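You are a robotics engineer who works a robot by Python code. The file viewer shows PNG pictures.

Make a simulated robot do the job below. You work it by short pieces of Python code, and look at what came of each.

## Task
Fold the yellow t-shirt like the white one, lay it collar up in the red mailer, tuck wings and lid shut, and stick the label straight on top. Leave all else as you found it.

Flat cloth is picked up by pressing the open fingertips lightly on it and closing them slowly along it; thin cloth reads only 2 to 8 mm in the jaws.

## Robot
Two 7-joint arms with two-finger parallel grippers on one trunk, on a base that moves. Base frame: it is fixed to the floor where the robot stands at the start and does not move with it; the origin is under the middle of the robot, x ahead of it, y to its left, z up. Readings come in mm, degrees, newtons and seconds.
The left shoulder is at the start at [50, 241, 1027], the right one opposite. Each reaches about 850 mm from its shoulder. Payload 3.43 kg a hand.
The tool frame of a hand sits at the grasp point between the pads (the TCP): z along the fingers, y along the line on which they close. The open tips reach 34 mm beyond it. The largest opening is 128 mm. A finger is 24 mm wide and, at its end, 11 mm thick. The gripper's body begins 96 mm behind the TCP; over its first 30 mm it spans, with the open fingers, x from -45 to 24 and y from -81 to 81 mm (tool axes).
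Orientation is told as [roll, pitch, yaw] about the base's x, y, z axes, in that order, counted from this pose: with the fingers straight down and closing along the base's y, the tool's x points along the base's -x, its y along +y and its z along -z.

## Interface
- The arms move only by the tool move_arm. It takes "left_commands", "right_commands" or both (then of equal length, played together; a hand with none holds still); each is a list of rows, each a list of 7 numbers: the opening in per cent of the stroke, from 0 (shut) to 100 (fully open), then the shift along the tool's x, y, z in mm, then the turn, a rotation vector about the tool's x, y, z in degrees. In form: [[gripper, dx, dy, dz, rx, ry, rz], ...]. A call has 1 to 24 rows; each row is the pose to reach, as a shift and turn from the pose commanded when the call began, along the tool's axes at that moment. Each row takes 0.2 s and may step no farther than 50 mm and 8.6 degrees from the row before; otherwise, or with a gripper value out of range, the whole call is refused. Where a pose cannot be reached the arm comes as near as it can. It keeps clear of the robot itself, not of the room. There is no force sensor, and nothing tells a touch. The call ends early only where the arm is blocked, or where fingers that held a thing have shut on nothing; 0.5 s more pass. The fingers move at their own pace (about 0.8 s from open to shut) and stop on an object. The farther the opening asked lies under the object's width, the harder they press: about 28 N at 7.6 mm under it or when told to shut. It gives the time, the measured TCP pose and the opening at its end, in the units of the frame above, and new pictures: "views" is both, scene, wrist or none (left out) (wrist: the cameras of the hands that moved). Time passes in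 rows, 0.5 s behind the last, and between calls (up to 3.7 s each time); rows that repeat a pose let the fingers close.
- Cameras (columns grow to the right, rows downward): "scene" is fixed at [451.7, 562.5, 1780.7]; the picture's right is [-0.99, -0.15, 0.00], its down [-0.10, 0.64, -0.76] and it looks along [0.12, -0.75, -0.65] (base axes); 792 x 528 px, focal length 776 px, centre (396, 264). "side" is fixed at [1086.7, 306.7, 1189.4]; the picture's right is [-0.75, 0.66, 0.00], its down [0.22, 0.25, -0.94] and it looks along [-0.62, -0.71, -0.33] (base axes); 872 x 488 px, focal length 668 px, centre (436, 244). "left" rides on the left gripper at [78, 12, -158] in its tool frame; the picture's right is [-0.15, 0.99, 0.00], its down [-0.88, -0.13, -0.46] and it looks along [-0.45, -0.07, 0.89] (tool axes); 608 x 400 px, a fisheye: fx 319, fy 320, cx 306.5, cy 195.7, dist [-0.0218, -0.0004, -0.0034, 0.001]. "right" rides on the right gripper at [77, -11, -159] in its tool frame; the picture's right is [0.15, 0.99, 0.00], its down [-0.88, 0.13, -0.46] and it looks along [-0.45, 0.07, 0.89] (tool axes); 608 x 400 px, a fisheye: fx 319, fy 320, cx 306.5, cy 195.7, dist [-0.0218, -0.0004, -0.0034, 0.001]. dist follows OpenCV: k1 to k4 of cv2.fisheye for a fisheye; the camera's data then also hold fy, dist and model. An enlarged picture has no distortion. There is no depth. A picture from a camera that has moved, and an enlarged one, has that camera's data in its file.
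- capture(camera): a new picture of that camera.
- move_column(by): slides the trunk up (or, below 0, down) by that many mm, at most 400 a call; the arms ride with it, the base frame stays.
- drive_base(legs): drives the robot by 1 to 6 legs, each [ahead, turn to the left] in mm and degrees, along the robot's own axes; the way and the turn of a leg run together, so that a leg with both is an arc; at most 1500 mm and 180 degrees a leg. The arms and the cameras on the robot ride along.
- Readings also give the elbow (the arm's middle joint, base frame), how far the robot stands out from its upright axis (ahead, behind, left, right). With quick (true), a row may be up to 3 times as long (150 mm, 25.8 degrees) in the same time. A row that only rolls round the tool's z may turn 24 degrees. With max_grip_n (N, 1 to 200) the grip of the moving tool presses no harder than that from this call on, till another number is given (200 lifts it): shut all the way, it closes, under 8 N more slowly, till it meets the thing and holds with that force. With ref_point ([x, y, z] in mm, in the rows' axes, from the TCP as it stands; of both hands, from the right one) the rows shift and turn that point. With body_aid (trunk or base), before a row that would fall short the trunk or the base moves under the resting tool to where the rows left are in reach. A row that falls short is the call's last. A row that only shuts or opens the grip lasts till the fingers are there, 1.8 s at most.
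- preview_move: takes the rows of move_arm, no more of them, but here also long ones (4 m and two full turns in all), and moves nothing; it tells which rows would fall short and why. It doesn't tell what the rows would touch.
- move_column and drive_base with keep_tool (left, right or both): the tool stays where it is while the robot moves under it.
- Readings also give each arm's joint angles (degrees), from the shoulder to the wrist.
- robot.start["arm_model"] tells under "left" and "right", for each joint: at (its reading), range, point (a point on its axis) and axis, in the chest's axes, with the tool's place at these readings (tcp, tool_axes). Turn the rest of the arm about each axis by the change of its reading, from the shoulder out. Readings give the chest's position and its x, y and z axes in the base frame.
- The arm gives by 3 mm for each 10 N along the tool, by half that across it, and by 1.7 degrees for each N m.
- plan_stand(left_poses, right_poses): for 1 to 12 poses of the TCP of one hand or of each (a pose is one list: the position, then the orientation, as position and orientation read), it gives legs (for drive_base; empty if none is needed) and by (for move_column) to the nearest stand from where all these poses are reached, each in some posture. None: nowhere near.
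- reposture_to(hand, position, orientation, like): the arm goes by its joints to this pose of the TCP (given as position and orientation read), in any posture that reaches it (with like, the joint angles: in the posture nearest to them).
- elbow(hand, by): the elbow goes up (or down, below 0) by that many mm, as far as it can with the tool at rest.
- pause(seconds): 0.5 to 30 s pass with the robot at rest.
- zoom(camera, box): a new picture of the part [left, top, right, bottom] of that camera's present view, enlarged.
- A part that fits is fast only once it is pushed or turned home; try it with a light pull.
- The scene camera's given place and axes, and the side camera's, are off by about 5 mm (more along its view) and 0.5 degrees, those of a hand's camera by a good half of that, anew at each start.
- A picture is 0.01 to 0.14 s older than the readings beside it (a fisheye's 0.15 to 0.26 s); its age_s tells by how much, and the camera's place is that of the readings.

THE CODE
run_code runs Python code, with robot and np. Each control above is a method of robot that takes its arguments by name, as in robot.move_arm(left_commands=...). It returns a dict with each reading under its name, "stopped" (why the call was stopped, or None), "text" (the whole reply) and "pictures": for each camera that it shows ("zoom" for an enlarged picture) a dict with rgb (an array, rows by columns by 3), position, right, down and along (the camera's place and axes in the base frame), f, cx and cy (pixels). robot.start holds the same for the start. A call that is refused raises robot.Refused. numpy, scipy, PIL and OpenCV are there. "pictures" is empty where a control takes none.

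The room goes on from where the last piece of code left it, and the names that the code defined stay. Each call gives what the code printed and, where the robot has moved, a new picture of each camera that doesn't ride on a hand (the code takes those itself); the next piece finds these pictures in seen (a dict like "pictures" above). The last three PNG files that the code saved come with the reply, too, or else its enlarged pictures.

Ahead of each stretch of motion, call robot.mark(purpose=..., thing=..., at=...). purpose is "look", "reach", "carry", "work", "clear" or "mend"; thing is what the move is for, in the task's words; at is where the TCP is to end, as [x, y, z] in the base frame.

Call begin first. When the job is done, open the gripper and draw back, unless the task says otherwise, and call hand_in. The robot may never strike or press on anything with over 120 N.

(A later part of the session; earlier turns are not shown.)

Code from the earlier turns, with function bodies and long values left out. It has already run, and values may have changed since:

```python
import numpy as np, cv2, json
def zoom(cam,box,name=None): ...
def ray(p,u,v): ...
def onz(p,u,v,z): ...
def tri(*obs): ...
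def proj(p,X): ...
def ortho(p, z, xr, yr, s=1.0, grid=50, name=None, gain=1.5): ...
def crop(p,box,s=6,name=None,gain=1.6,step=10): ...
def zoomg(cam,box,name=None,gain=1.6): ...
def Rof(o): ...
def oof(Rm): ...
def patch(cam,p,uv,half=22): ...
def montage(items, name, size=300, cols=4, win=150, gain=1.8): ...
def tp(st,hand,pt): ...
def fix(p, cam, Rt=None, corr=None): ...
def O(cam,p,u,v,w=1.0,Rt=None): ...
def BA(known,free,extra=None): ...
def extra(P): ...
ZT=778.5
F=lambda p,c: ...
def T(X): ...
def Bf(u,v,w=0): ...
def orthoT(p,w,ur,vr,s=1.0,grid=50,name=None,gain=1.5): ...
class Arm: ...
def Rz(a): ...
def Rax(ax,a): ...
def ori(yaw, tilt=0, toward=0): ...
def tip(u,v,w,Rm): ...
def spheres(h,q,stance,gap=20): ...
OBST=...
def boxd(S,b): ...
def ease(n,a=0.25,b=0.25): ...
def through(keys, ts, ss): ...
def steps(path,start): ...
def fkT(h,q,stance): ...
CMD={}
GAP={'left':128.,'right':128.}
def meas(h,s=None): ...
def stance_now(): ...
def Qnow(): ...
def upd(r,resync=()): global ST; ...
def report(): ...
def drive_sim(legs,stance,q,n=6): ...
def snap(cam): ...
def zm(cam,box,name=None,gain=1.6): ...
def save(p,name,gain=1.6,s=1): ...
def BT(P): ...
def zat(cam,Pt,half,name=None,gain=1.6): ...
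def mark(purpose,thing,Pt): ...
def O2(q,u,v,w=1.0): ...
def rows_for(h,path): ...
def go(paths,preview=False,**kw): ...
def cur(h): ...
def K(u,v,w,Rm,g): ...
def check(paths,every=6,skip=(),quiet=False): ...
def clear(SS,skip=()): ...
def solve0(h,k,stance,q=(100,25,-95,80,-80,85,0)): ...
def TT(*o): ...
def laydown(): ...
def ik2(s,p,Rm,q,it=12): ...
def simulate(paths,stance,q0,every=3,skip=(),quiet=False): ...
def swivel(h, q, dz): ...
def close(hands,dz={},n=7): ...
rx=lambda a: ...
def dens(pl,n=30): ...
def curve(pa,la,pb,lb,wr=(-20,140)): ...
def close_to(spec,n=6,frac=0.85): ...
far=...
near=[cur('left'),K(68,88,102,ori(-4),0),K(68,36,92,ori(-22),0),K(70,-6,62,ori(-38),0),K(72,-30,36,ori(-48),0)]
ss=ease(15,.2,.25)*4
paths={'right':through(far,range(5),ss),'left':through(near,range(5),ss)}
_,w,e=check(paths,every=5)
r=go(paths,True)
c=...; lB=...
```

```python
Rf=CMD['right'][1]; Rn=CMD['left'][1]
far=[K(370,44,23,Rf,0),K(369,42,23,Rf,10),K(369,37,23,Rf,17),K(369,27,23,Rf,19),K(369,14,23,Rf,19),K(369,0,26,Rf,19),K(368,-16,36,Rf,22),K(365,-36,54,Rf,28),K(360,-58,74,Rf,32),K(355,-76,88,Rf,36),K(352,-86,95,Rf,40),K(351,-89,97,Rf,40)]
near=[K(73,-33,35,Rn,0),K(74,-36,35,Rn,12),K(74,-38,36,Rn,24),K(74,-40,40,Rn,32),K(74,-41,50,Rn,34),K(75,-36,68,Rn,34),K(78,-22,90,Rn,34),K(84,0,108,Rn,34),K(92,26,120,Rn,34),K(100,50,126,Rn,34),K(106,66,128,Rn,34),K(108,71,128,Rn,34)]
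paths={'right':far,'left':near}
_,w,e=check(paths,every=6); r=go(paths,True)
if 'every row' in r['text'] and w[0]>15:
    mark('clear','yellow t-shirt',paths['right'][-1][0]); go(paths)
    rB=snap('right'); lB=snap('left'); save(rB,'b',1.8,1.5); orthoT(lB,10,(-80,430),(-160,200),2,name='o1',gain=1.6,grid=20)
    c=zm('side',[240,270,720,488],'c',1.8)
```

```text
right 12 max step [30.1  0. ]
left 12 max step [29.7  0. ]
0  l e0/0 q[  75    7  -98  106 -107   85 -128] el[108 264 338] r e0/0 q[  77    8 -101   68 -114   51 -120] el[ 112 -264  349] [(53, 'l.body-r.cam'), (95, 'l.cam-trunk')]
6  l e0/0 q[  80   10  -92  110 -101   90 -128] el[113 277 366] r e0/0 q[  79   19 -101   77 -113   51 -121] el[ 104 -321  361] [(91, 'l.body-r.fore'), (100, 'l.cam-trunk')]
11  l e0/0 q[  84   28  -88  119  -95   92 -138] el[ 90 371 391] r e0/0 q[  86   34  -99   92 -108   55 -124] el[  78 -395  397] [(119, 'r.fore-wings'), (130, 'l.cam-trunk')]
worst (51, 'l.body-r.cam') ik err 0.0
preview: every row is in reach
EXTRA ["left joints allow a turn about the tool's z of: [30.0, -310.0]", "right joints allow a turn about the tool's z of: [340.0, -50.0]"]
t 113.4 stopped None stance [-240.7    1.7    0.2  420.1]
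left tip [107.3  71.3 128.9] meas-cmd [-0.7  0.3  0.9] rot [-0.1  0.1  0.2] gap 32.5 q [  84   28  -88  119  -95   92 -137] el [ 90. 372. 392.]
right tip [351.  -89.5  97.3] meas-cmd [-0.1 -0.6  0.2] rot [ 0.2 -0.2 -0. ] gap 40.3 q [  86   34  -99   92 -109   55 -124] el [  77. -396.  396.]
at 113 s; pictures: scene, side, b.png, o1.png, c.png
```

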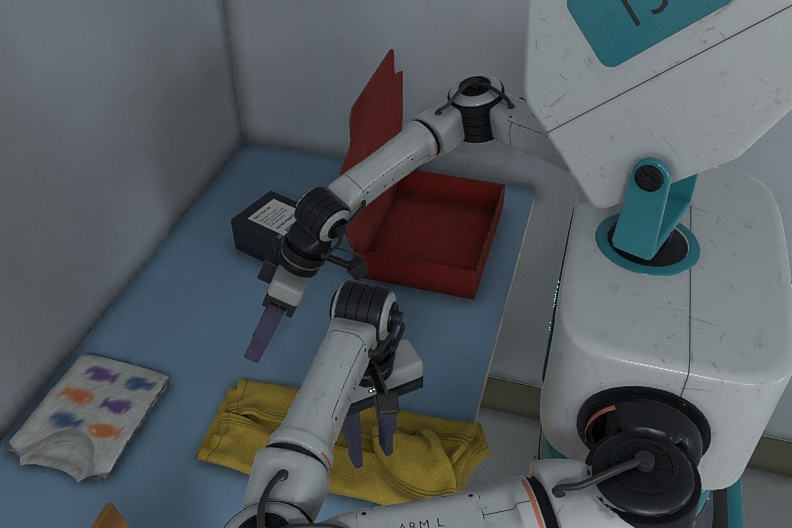

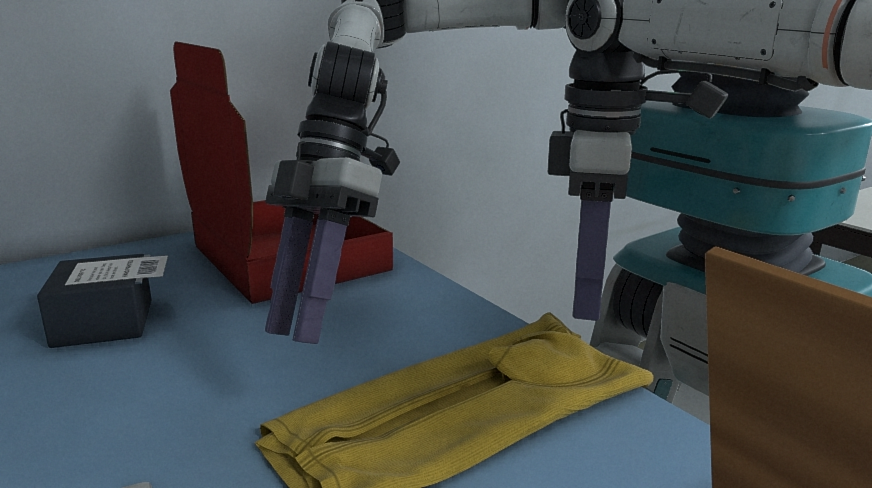

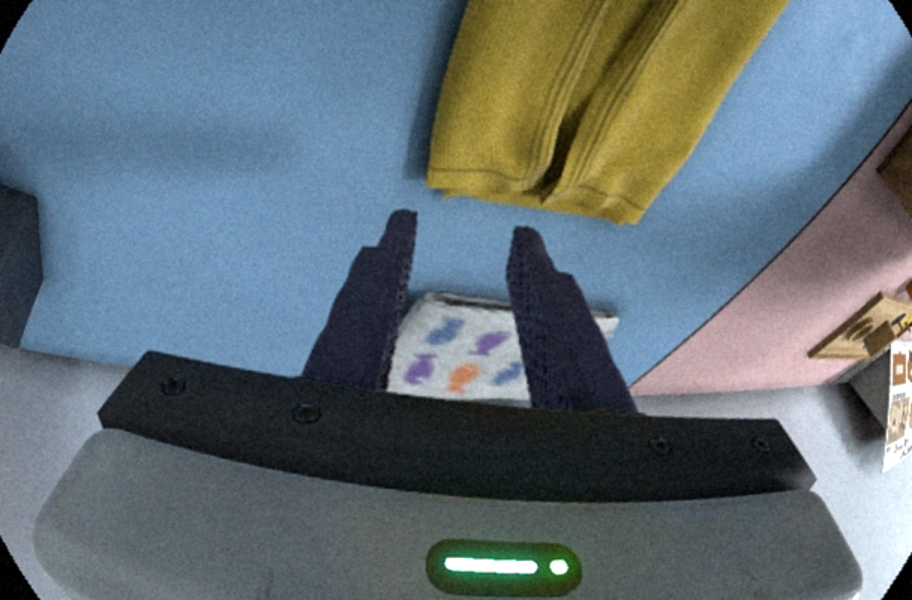

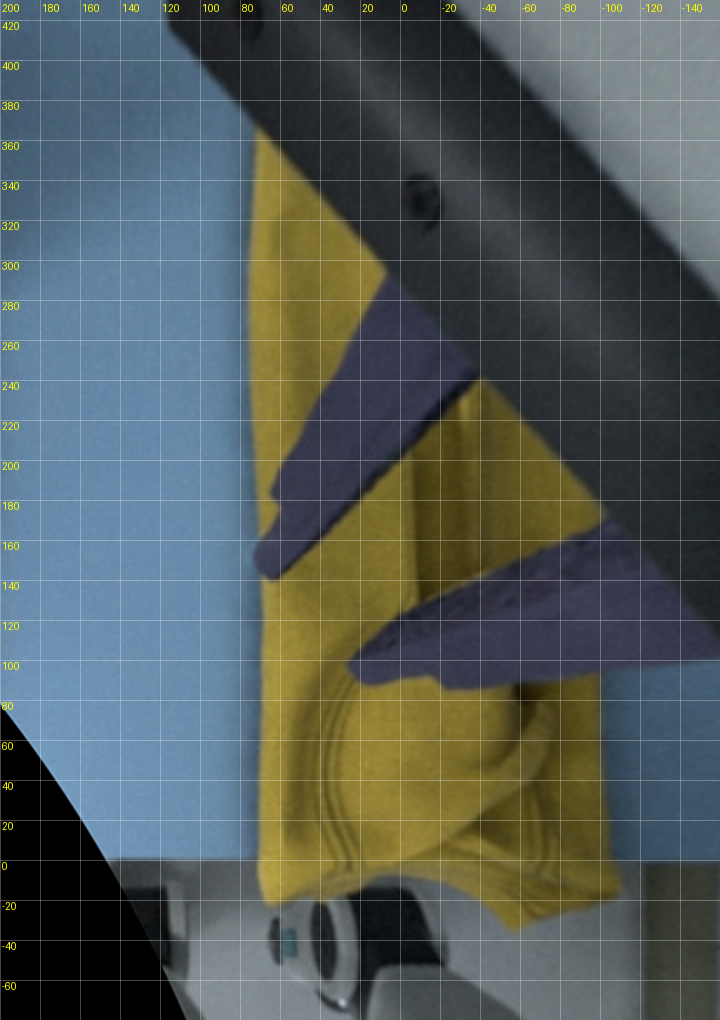

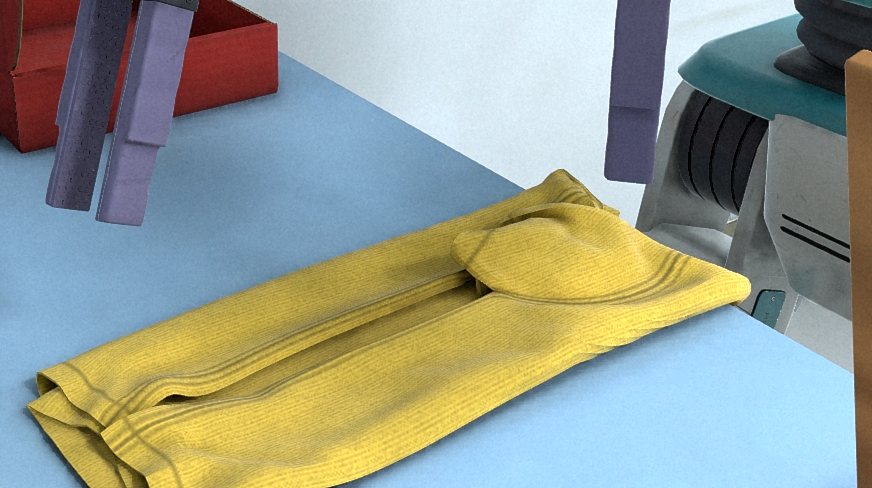

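```python
a=zm('right',[265,50,455,200],'a',1.9); b=zm('scene',[185,365,305,485],'b',1.7)
orthoT(rB,8,(280,430),(-130,110),3.5,name='o1',gain=1.8,grid=20)
```

```text
at 113 s; pictures: a.png, b.png, o1.png
```

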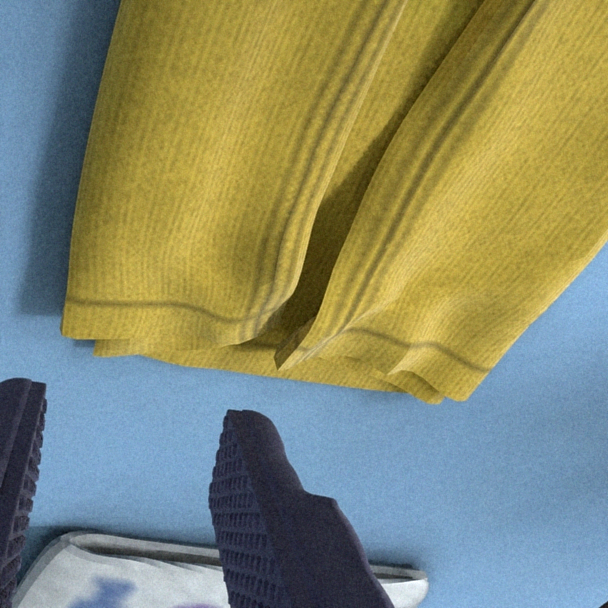

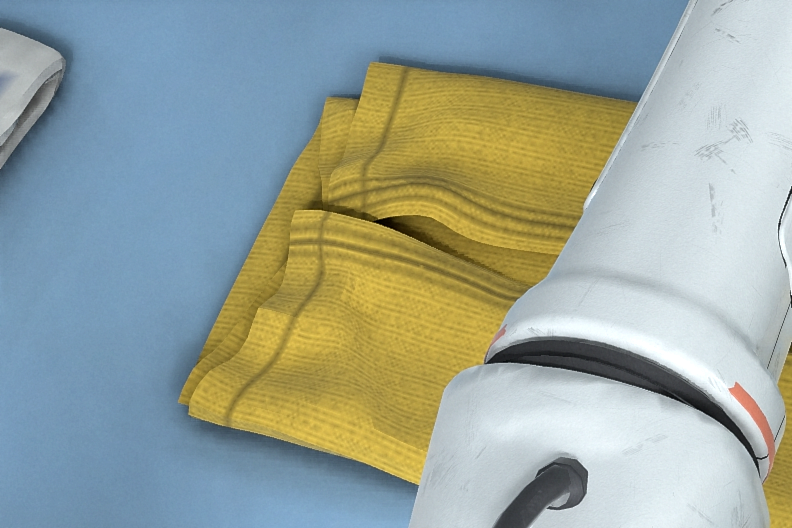

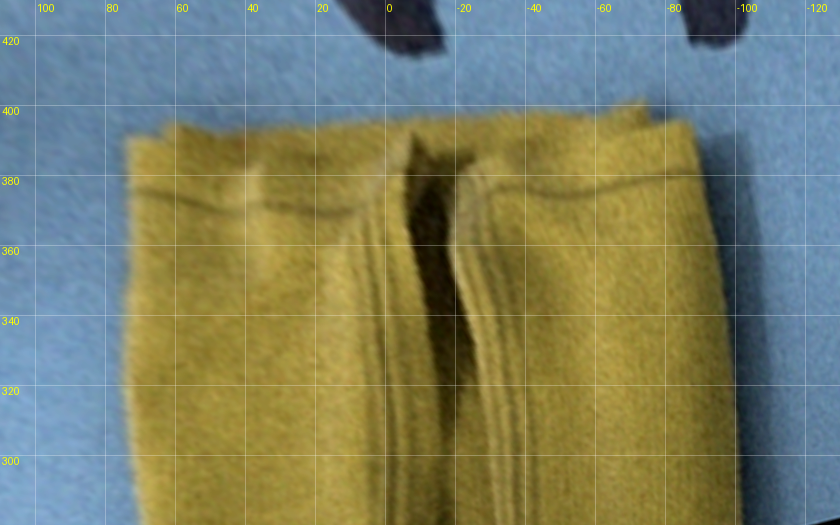

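```python
RLh=ori(102,22,-78); RRh=ori(-102,22,78)
gL=K(366,48,6.5,RLh,46); gR=K(370,-60,6.5,RRh,46)
paths={'left':through([cur('left'),K(250,100,120,ori(25,11,-78),46),K(362,54,44,ori(96,22,-78),46),gL],[0,.42,.85,1],ease(24,.06,.2)),
       'right':through([cur('right'),K(362,-95,85,ori(-48,22,55),46),K(369,-66,40,ori(-98,22,76),46),gR],[0,.42,.85,1],ease(24,.06,.2))}
_,w,e=check(paths,every=4); r=go(paths,True)
```

```text
left 24 max step [18.1  8.1]
right 24 max step [9.  6.6]
0  l e0/0 q[  84   29  -88  117  -95   91 -135] el[ 87 378 391] r e0/0 q[  85   34  -98   91 -107   56 -122] el[  78 -394  396] [(117, 'r.fore-wings'), (131, 'r.fore-lid')]
4  l e0/0 q[  82   34  -85  106  -94   87 -119] el[ 74 401 384] r e0/0 q[  84   32  -95   84 -100   59 -106] el[  81 -387  388] [(104, 'r.fore-wings'), (121, 'r.fore-lid')]
8  l e0/0 q[ 80  34 -83  96 -95  83 -98] el[ 72 401 376] r e0/0 q[ 81  31 -92  77 -93  61 -89] el[  84 -379  377] [(90, 'r.fore-wings'), (106, 'l.fore-binlid')]
12  l e0/0 q[ 77  28 -81  79 -93  79 -80] el[ 85 372 361] r e0/0 q[ 80  27 -90  69 -89  63 -72] el[  91 -361  369] [(70, 'l.fore-binlid'), (84, 'r.fore-wings')]
16  l e0/0 q[ 73  20 -79  61 -92  72 -61] el[ 96 330 339] r e0/0 q[ 77  22 -89  61 -85  63 -56] el[  98 -337  355] [(55, 'l.fore-binlid'), (63, 'l.cam-r.cam')]
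20  l e0/0 q[ 70  16 -79  53 -93  66 -48] el[ 95 310 318] r e0/0 q[ 74  18 -89  53 -83  62 -49] el[  99 -317  338] [(48, 'l.cam-r.cam'), (62, 'l.fore-binlid')]
23  l e0/0 q[ 69  15 -79  50 -93  65 -47] el[ 94 303 312] r e0/0 q[ 73  17 -89  51 -83  61 -49] el[  99 -309  331] [(45, 'l.cam-r.cam'), (65, 'l.fore-binlid')]
worst (45, 'l.cam-r.cam') ik err 0.0
preview: every row is in reach
at 113 s; pictures: scene, side
```

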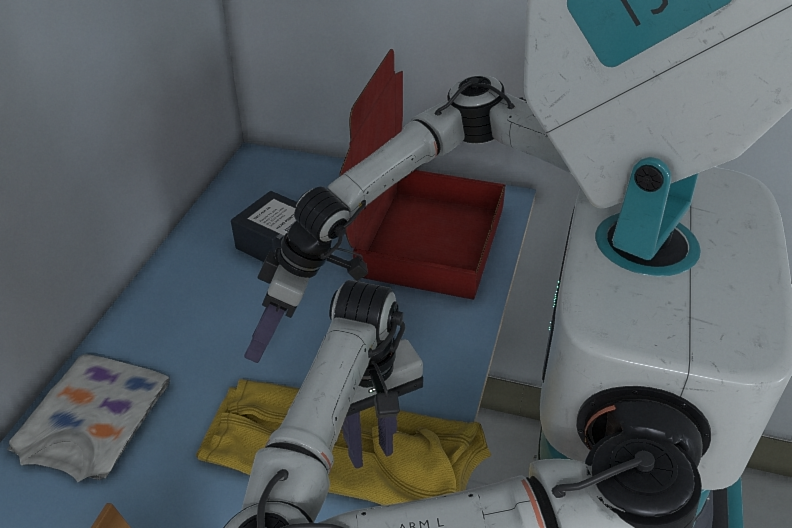

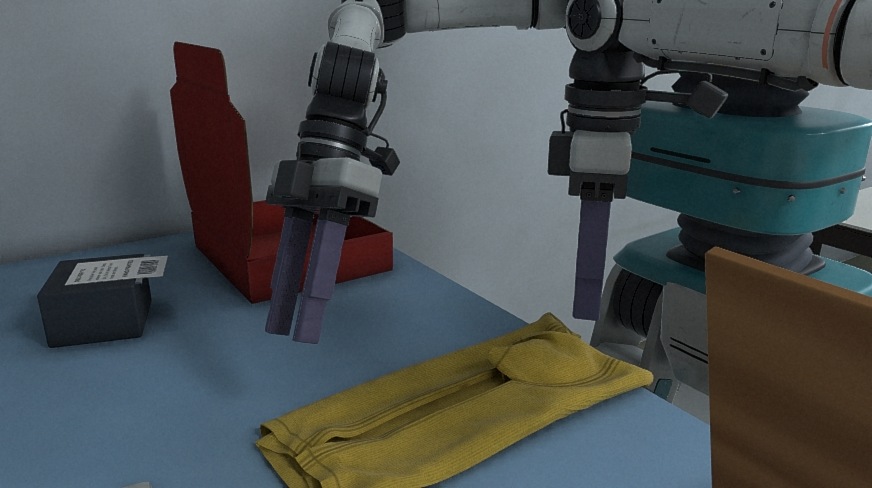

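```python
gL=K(365,44,7.2,RLh,46); gR=K(369,-56,7.2,RRh,46)
paths={'left':through([cur('left'),K(250,100,120,ori(25,11,-78),46),K(362,50,44,ori(96,22,-78),46),gL],[0,.42,.85,1],ease(24,.06,.2)),
       'right':through([cur('right'),K(362,-92,85,ori(-48,22,55),46),K(368,-62,40,ori(-98,22,76),46),gR],[0,.42,.85,1],ease(24,.06,.2))}
_,w,e=check(paths,quiet=True); r=go(paths,True); print(w)
if 'every row' in r['text'] and w[0]>15:
    mark('reach','yellow t-shirt',paths['right'][-1][0]); go(paths)
    a=zm('left',[200,70,420,290],'a',1.6); b=zm('right',[200,70,420,290],'b',2.0); c=zm('side',[230,370,440,488],'c',1.8)
```

```text
left 24 max step [18.3  8.1]
right 24 max step [8.9 6.6]
preview: every row is in reach
(37, 'l.cam-r.cam')
EXTRA ["left joints allow a turn about the tool's z of: [120.0, -220.0]", "right joints allow a turn about the tool's z of: [220.0, -120.0]"]
t 118.5 stopped None stance [-241.4    1.6    0.2  420.3]
left tip [364.8  44.2   9.6] meas-cmd [-0.4  0.3  2.4] rot [-0.1 -0.3  0.1] gap 45.4 q [ 68  15 -78  52 -94  65 -46] el [ 93. 303. 310.]
right tip [368.5 -56.1   9.5] meas-cmd [-0.5  0.   2.4] rot [-0.2 -0.   0.1] gap 46.2 q [ 72  17 -88  51 -85  62 -48] el [  99. -308.  330.]
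at 119 s; pictures: scene, side, a.png, b.png, c.png
```

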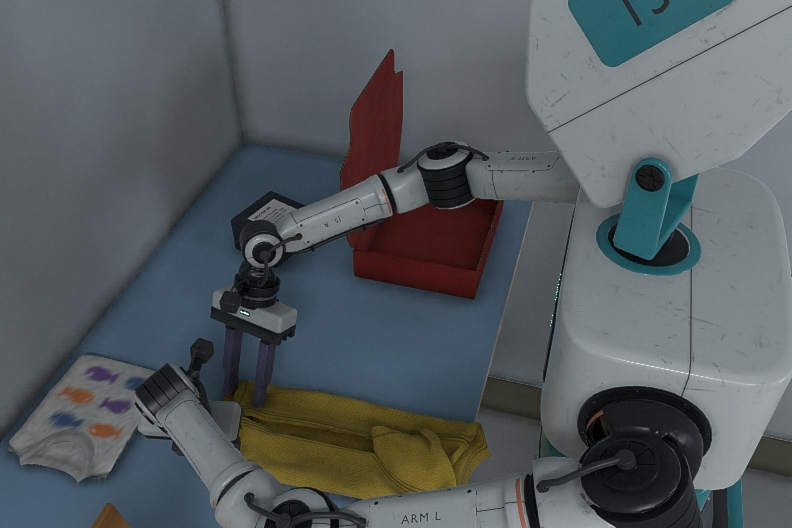

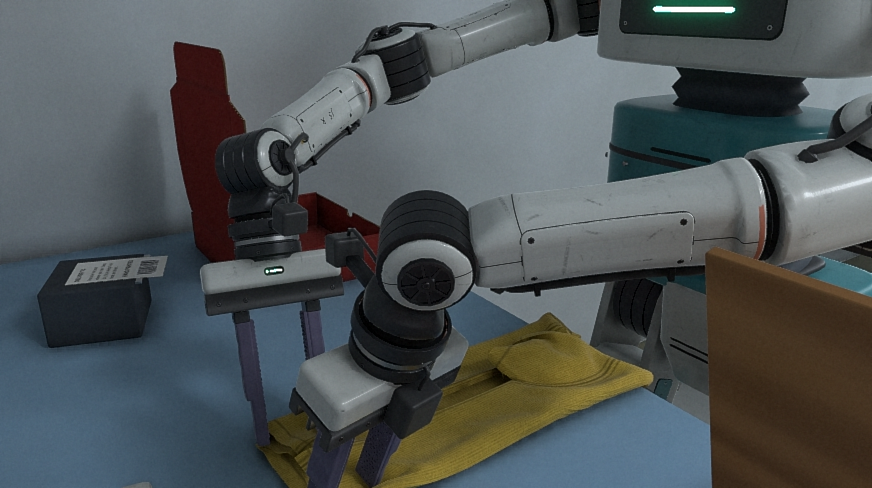

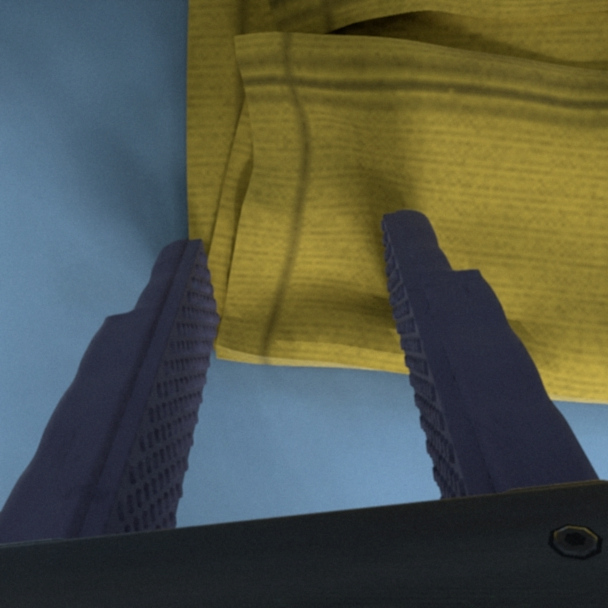

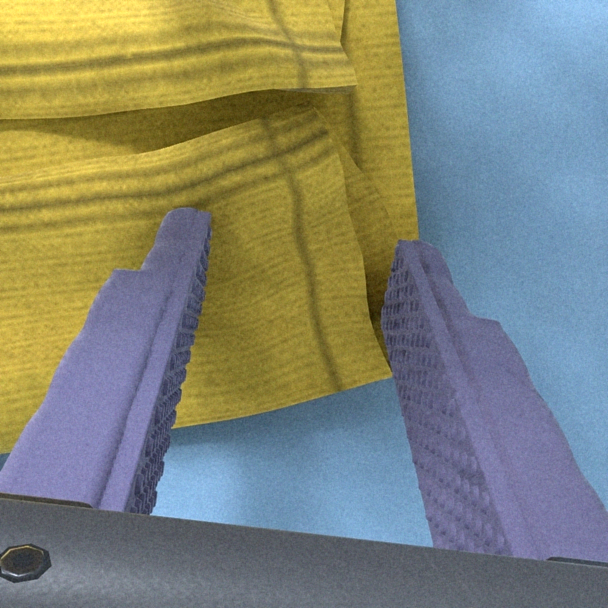

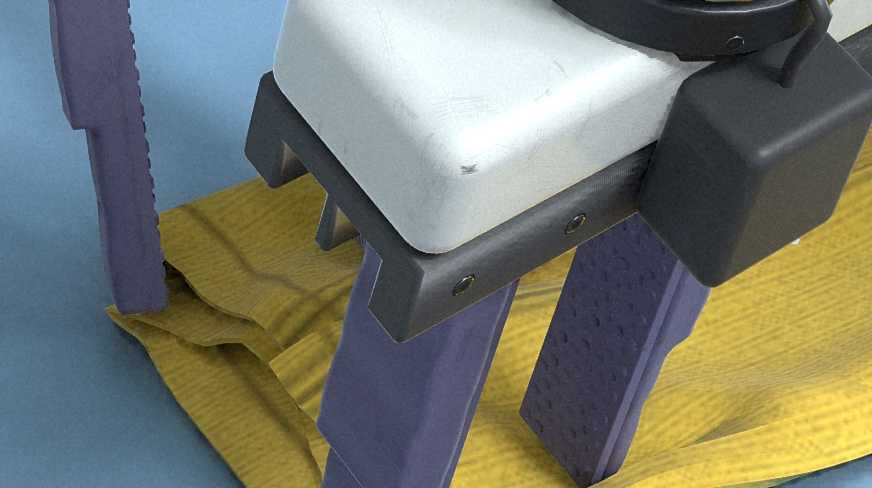

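```python
P={}
for h,hd in(('left',12),('right',-12)):
    p,Rm,g=cur(h); c_=np.array([np.cos(np.radians(hd)),np.sin(np.radians(hd)),0]); t0=p+34*Rm[:,2]; ax=np.cross([0,0,1],c_)
    P[h]=[]
    for gg,an in zip((44,38,31,24,17,10,3,0,0),(2.4,2.9,3.4,4.0,4.8,5.5,5.5,5.5,5.5)):
        R2=Rax(ax,an)@Rm; t=t0-c_*0.75*(46-max(gg,4))/2+[0,0,-np.radians(an)*(max(gg,4)+11)/2*0.8]
        P[h].append((t-34*R2[:,2],R2,gg))
_,w,e=check(P,quiet=True); r=go(P,True); print(w,e)
if 'every row' in r['text'] and w[0]>15:
    mark('work','yellow t-shirt',P['right'][-1][0]); go(P)
    a=zm('left',[200,70,420,290],'a',1.6); b=zm('right',[200,70,420,290],'b',2.0); c=zm('side',[230,370,440,488],'c',1.8)
```

```text
left 9 max step [2.4 2.4]
right 9 max step [2.4 2.4]
preview: every row is in reach
(40, 'l.cam-r.cam') 0.047075929822038634
EXTRA ["left joints allow a turn about the tool's z of: [120.0, -220.0]", "right joints allow a turn about the tool's z of: [220.0, -120.0]"]
t 120.8 stopped None stance [-241.2    1.7    0.2  420.1]
left tip [349.8  40.6   9.3] meas-cmd [ 0.1 -0.1  2.6] rot [-0.1 -0.3  0.1] gap 4.9 q [ 68  13 -77  47 -91  70 -48] el [ 95. 294. 310.]
right tip [354.6 -52.5   9.1] meas-cmd [1.  0.2 2.5] rot [ 0.1 -0.1 -0.1] gap 5.1 q [ 72  15 -86  46 -81  67 -51] el [ 101. -297.  328.]
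at 121 s; pictures: scene, side, a.png, b.png, c.png
```

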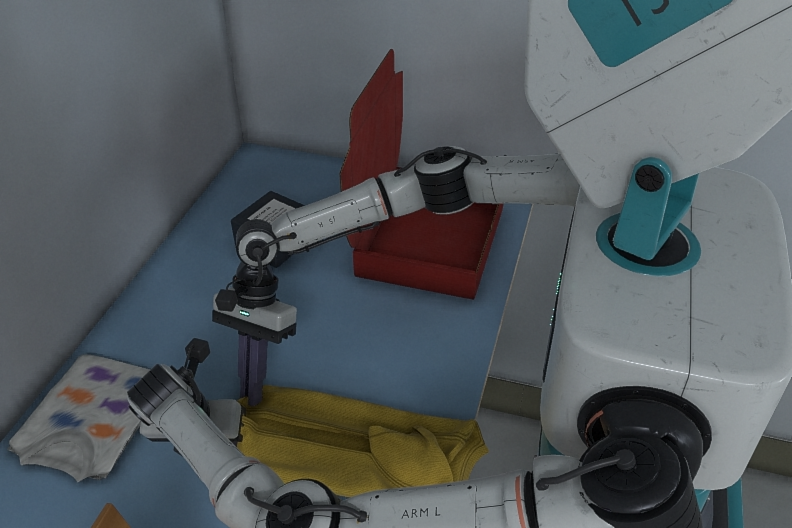

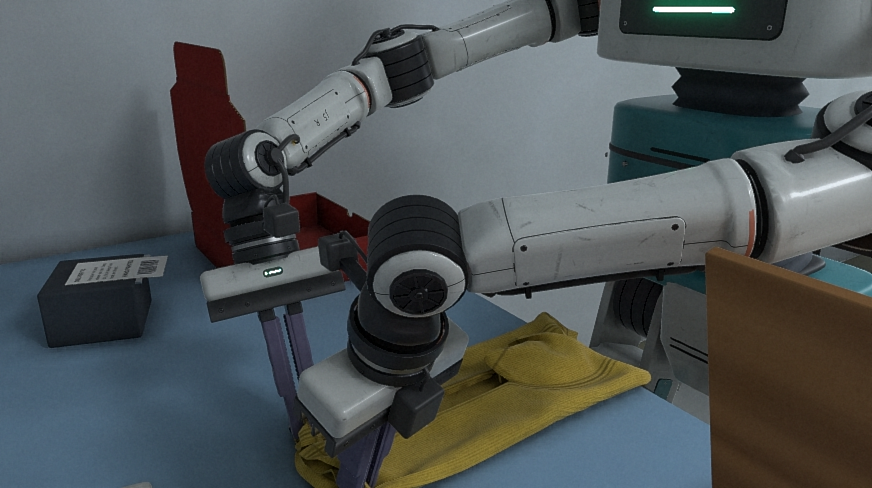

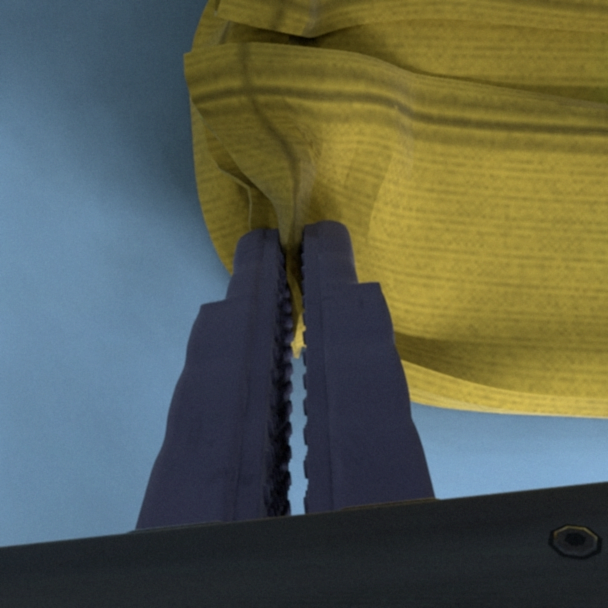

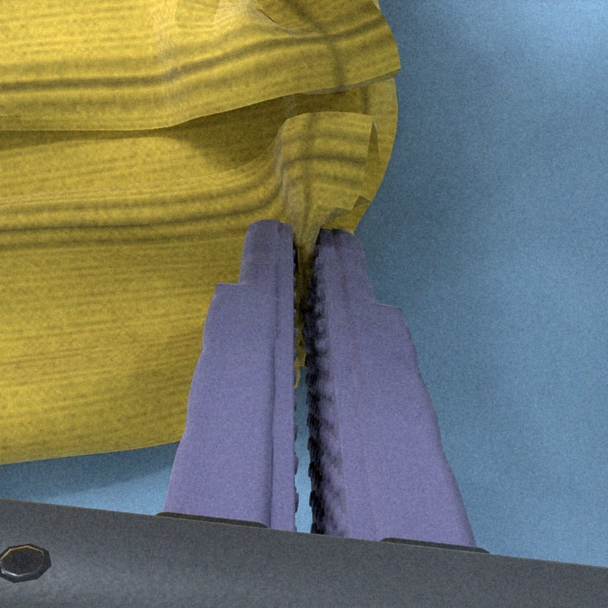

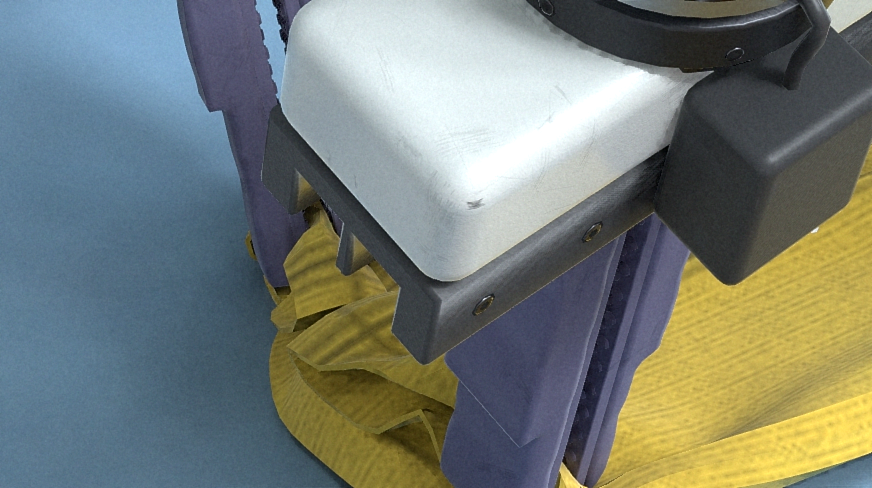

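```python
import inspect
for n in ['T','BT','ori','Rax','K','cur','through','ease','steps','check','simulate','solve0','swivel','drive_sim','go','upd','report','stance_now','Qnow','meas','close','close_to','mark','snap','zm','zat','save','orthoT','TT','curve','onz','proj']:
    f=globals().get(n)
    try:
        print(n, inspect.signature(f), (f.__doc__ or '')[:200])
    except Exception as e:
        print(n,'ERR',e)
print(OBST)
print(CMD, GAP)
report()
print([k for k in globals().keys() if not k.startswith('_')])
```

```text
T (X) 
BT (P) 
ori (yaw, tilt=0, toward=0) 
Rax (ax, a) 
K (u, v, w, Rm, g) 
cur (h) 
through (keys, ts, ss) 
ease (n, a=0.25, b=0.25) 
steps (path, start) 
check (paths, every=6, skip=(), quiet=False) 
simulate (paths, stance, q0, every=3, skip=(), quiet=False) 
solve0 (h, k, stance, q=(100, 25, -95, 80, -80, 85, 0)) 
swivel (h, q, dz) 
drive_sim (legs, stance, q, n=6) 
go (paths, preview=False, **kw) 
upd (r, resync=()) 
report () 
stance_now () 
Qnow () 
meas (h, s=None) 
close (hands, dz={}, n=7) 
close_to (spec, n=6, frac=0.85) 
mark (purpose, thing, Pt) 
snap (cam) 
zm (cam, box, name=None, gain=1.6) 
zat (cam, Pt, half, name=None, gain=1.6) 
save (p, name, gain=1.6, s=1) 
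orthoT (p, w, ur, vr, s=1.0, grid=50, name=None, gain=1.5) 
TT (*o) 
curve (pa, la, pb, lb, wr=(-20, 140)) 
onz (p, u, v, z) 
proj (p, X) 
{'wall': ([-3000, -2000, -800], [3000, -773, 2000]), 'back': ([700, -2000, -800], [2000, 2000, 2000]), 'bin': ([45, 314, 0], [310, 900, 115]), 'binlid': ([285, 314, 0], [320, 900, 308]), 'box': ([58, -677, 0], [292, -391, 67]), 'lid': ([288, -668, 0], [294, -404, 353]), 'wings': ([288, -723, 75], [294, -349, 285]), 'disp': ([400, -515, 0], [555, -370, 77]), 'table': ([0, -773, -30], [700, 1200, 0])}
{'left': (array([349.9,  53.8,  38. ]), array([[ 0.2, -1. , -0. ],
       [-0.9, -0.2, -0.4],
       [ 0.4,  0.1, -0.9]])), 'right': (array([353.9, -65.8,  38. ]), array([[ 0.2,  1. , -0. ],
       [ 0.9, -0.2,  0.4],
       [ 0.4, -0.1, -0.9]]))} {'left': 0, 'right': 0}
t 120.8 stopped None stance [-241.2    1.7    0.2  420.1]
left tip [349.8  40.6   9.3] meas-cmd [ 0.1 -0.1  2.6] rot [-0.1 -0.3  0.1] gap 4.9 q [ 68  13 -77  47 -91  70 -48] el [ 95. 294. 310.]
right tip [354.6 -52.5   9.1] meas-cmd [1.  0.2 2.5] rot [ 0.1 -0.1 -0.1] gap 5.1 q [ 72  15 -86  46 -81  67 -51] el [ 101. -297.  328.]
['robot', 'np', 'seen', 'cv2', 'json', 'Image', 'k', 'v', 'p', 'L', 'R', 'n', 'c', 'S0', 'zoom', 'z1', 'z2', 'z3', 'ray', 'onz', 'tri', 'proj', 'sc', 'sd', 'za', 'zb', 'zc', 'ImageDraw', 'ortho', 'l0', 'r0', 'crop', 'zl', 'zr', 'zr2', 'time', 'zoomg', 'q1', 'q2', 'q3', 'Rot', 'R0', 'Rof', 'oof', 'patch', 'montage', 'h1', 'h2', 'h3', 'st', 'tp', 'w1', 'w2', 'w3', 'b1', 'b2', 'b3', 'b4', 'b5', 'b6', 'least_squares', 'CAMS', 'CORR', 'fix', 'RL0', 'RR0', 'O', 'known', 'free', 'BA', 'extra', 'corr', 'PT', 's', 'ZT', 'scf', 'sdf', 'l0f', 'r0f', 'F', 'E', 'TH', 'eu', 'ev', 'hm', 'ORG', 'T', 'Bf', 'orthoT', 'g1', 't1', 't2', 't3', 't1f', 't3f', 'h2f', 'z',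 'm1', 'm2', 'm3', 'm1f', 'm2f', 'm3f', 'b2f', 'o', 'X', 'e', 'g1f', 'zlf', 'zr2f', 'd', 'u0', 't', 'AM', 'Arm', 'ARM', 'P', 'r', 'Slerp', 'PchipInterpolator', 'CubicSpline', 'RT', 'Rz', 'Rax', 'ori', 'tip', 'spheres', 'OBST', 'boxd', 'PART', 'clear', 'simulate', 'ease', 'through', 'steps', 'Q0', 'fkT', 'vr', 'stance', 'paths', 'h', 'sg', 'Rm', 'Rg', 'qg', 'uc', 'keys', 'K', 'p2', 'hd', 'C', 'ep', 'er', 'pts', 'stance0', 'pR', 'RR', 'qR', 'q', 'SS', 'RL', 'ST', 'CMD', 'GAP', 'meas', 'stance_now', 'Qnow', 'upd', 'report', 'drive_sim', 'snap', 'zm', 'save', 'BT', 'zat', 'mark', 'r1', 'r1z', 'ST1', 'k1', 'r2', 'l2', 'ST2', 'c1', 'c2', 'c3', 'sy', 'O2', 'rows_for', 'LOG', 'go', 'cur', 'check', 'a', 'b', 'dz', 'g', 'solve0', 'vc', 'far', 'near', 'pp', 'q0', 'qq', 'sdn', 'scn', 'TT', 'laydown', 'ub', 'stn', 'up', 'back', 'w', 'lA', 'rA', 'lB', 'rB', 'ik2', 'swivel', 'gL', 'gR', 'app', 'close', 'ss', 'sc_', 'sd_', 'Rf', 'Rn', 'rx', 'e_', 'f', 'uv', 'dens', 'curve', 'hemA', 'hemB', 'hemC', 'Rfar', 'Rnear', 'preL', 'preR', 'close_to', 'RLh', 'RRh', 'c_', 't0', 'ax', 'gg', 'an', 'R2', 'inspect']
at 121 s; pictures: none, as the robot has not moved
```

```python
sc_=snap('scene'); sd_=snap('side')
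save(sc_,'a.png',1.3,1.3); save(sd_,'b.png',1.3,1.3)
```

```text
at 121 s; pictures: a.png.png, b.png.png
```

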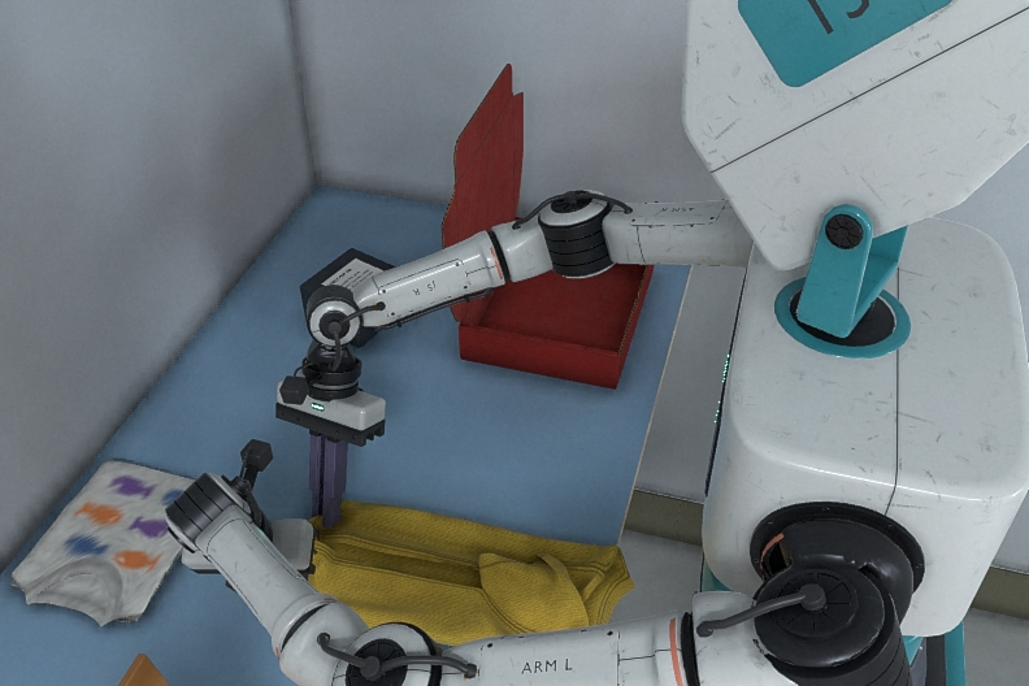

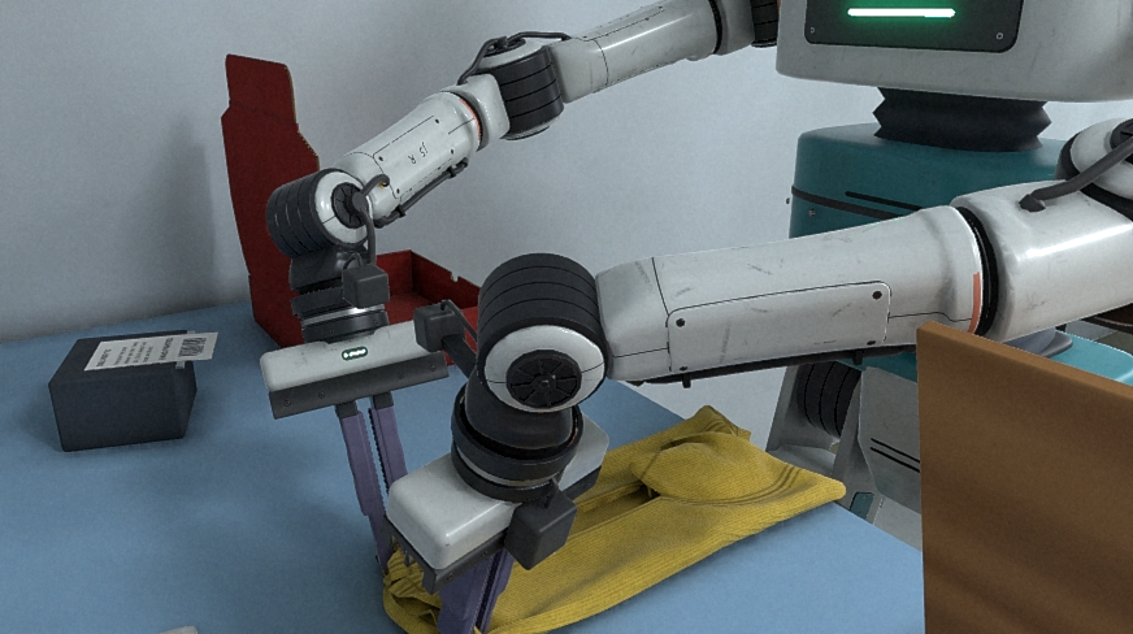

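```python
lA=snap('left'); rA=snap('right')
save(lA,'a',1.4,1.6); save(rA,'b',1.4,1.6)
orthoT(sc_,8,(-80,460),(-200,180),2.0,50,'c')
```

```text
at 121 s; pictures: a.png, b.png, c.png
```

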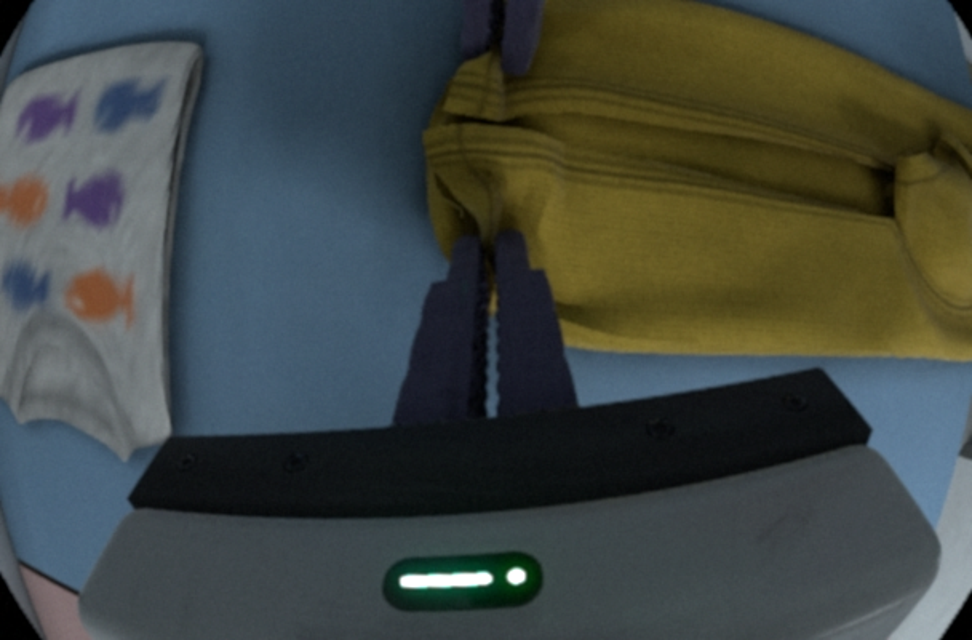

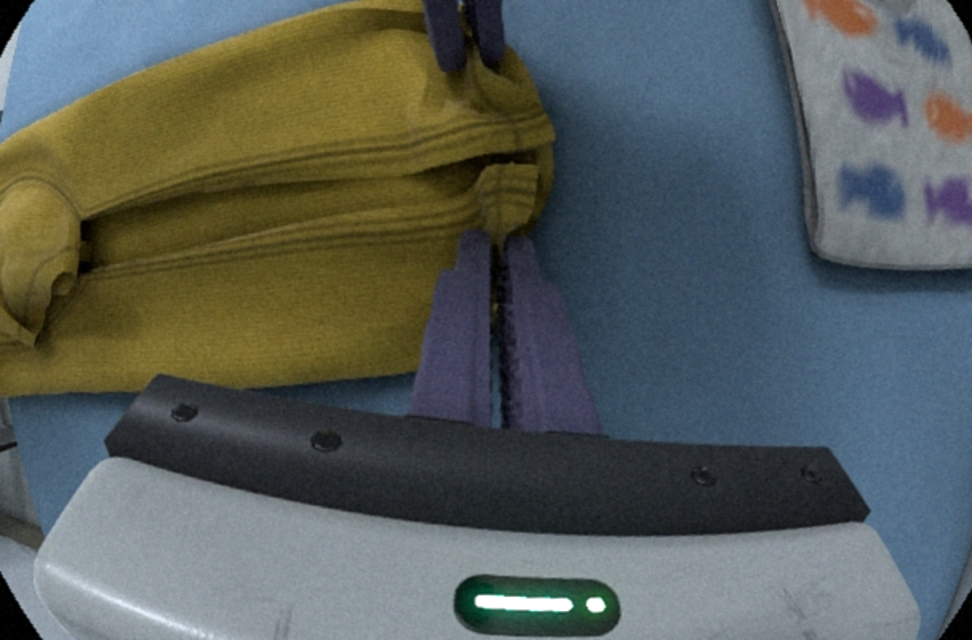

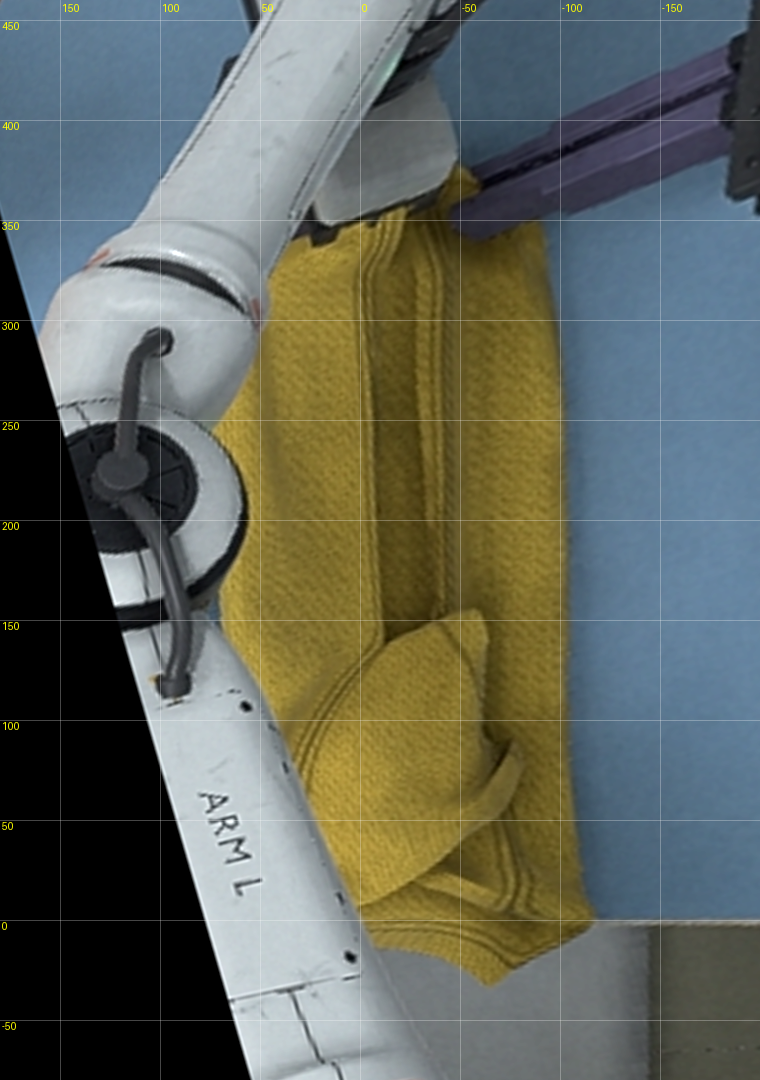

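```python
ry=lambda a:Rax([0,-1,0],a)   # forward tilt
RH={h:CMD[h][1].copy() for h in CMD}
def tips(h): return CMD[h][0]+34*CMD[h][1][:,2]
TP={h:tips(h) for h in CMD}; print(TP)
def hem(h,du,dv,w,a): return K(TP[h][0]+du,TP[h][1]+dv,w,ry(a)@RH[h],0)
P={h:through([cur(h),hem(h,-8,0,40,2),hem(h,-32,-2,82,8),hem(h,-72,-4,112,16)],[0,1,2.2,3.4],ease(8)*3.4) for h in CMD}
q1,_,_=check(P,2)
for back in (200,230,260):
    stn,w=drive_sim([(-back,0)],stance_now(),q1); print(back,stn,w[:3])
    k0={h:(P[h][-1][0]+[-back,0,0],P[h][-1][1],0) for h in P}
    P2={h:through([k0[h],hem(h,-330,-13,42,68)],[0,1],ease(10)) for h in P}
    q2,_,_=simulate(P2,stn,q1,5)
    P3={}
    for h,s in(('left',1),('right',-1)):
        Rg=Rz(-s*22)@ori(s*90,85,0)
        P3[h]=through([P2[h][-1],K(-45,-20+s*60,30,Rg,50),K(-5,-20+s*60,8,Rg,60)],[0,1,1.5],ease(8)*1.5)
    q3,_,_=simulate(P3,stn,q2,4)
```

```text
{'left': array([349.6,  40.7,   6.6]), 'right': array([353.6, -52.7,   6.6])}
left 8 max step [22.9  3.6]
right 8 max step [22.9  3.6]
0  l e0/0 q[ 68  13 -77  48 -91  70 -48] el[ 95 295 312] r e0/0 q[ 72  16 -87  48 -81  66 -50] el[ 100 -303  329] [(40, 'l.cam-r.cam'), (68, 'l.fore-binlid')]
2  l e0/0 q[ 70  19 -78  61 -93  70 -40] el[ 91 325 323] r e0/0 q[ 75  22 -87  61 -84  65 -42] el[  96 -333  345] [(40, 'l.cam-r.cam'), (62, 'l.fore-binlid')]
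4  l e0/0 q[ 72  27 -78  80 -98  68 -29] el[ 81 365 335] r e0/0 q[ 79  30 -89  80 -89  62 -31] el[  83 -376  365] [(40, 'l.cam-r.cam'), (73, 'l.fore-binlid')]
6  l e0/0 q[  72   33  -80   97 -106   66  -17] el[ 66 397 342] r e0/0 q[ 81  38 -91  98 -99  58 -19] el[  65 -412  379] [(40, 'l.cam-r.cam'), (103, 'l.fore-binlid')]
7  l e0/0 q[  72   34  -80  100 -108   66  -15] el[ 64 402 343] r e0/0 q[  81   39  -91  101 -101   58  -16] el[  61 -417  381] [(40, 'l.cam-r.cam'), (109, 'l.fore-binlid')]
worst (40, 'l.cam-r.cam') ik err 0.0
200 (np.float64(-441.17120481654797), np.float64(1.0680570271072793), np.float64(0.1669643247037523), np.float64(420.0999999999999)) [(40, 'l.cam-r.cam'), (138, 'l.fore-binlid'), (166, 'l.fore-binlid')]
0  l e0/0 q[  72   35  -80  102 -110   65  -14] el[-140  406  341] r e0/0 q[  81   40  -91  103 -104   57  -14] el[-142 -421  379] [(40, 'l.cam-r.cam'), (203, 'l.body-bin')]
5  l e55/8 q[  35   43  -65  121 -162   62   -9] el[-248  442  231] r e49/6 q[   3   29  -28  123 -161   63  -43] el[-359 -382  145] [(109, 'r.fore-trunk'), (117, 'l.cam-r.cam')]
9  l e0/0 q[ -27  -14  -13  117 -160   30 -110] el[-510  163  144] r e0/0 q[ -26   -8   -9  119 -153   32 -109] el[-506 -194  135] [(-42, 'l.fore-trunk'), (-3, 'r.fore-trunk')]
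worst (-42, 'l.fore-trunk') ik err 144.0
0  l e0/0 q[ -29  -12  -14  118 -159   26 -111] el[-522  173  147] r e0/0 q[ -28   -6  -10  120 -152   28 -111] el[-520 -204  140] [(-38, 'l.fore-trunk'), (1, 'r.fore-trunk')]
4  l e0/0 q[ -33    8  -26  108 -157  -11 -120] el[-545  276  152] r e0/0 q[ -33   16  -24  110 -148  -13 -121] el[-540 -319  159] [(-45, 'l.wrist-trunk'), (-3, 'r.wrist-trunk')]
7  l e0/0 q[ -25    8  -26  100 -156  -12 -117] el[-504  274  132] r e0/0 q[ -25   16  -26  102 -147  -14 -119] el[-500 -316  140] [(-22, 'l.fore-trunk'), (13, 'r.wrist-trunk')]
worst (-45, 'l.wrist-trunk') ik err 0.0
230 (np.float64(-471.1710774389493), np.float64(0.9806348348532173), np.float64(0.1669643247037523), np.float64(420.0999999999999)) [(40, 'l.cam-r.cam'), (142, 'l.fore-binlid'), (174, 'l.fore-binlid')]
0  l e0/0 q[  72   35  -80  102 -110   65  -14] el[-169  405  341] r e0/0 q[  81   39  -91  103 -104   57  -15] el[-171 -421  379] [(40, 'l.cam-r.cam'), (207, 'l.body-bin')]
5  l e36/5 q[  36   41  -64  118 -161   59  -13] el[-270  431  226] r e28/4 q[   9   29  -31  120 -160   62  -42] el[-360 -379  149] [(95, 'l.cam-r.cam'), (120, 'r.fore-trunk')]
9  l e0/0 q[ -22  -18   -9  113 -157   33 -114] el[-511  144  139] r e0/0 q[ -20  -11   -6  115 -152   35 -112] el[-507 -178  128] [(-46, 'l.fore-trunk'), (-6, 'r.fore-trunk')]
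worst (-46, 'l.fore-trunk') ik err 161.6
0  l e0/0 q[ -24  -16  -11  114 -156   30 -116] el[-525  154  141] r e0/0 q[ -23   -9   -7  116 -150   32 -114] el[-522 -188  131] [(-41, 'l.fore-trunk'), (-2, 'r.fore-trunk')]
4  l e0/0 q[ -28    8  -26  106 -149   -9 -125] el[-550  275  139] r e0/0 q[ -28   16  -24  108 -141  -11 -126] el[-546 -317  147] [(-23, 'l.fore-trunk'), (7, 'r.wrist-trunk')]
7  l e0/0 q[ -19    8  -27   97 -148  -11 -123] el[-507  276  123] r e0/0 q[ -19   16  -26   99 -141  -13 -123] el[-503 -317  131] [(-3, 'l.fore-trunk'), (30, 'r.fore-trunk')]
worst (-41, 'l.fore-trunk') ik err 0.0
260 (np.float64(-501.1709500613506), np.float64(0.8932126425991564), np.float64(0.1669643247037523), np.float64(420.0999999999999)) [(40, 'l.cam-r.cam'), (146, 'l.fore-binlid'), (183, 'l.fore-binlid')]
0  l e0/0 q[  72   35  -80  102 -110   64  -14] el[-199  405  341] r e0/0 q[  81   39  -91  103 -104   57  -15] el[-201 -420  379] [(40, 'l.cam-r.cam'), (214, 'l.body-bin')]
5  l e20/4 q[  46   40  -73  115 -159   55   -7] el[-269  428  252] r e40/5 q[  26   42  -50  117 -157   55  -23] el[-334 -436  209] [(92, 'l.cam-r.cam'), (140, 'r.body-table')]
9  l e0/0 q[ -15  -15  -10  109 -161   33 -107] el[-510  158  127] r e0/0 q[ -13   -4  -10  111 -158   33  -98] el[-503 -215  115] [(-36, 'l.fore-trunk'), (14, 'r.fore-trunk')]
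worst (-41, 'l.fore-trunk') ik err 131.8
0  l e0/0 q[ -18  -13  -11  110 -160   30 -109] el[-524  166  128] r e0/0 q[ -16   -3  -11  112 -158   30  -99] el[-517 -222  117] [(-35, 'l.fore-trunk'), (14, 'r.fore-trunk')]
4  l e0/0 q[ -23    6  -24  103 -155   -6 -118] el[-558  265  129] r e0/0 q[ -24   12  -22  105 -157   -7 -110] el[-558 -300  135] [(-13, 'l.fore-trunk'), (22, 'r.fore-trunk')]
7  l e0/0 q[ -15    6  -25   93 -154   -9 -116] el[-514  267  117] r e0/0 q[ -16   13  -23   96 -156   -9 -108] el[-515 -300  122] [(3, 'l.fore-trunk'), (39, 'r.fore-trunk')]
worst (-35, 'l.fore-trunk') ik err 0.0
at 121 s; pictures: none, as the robot has not moved
```

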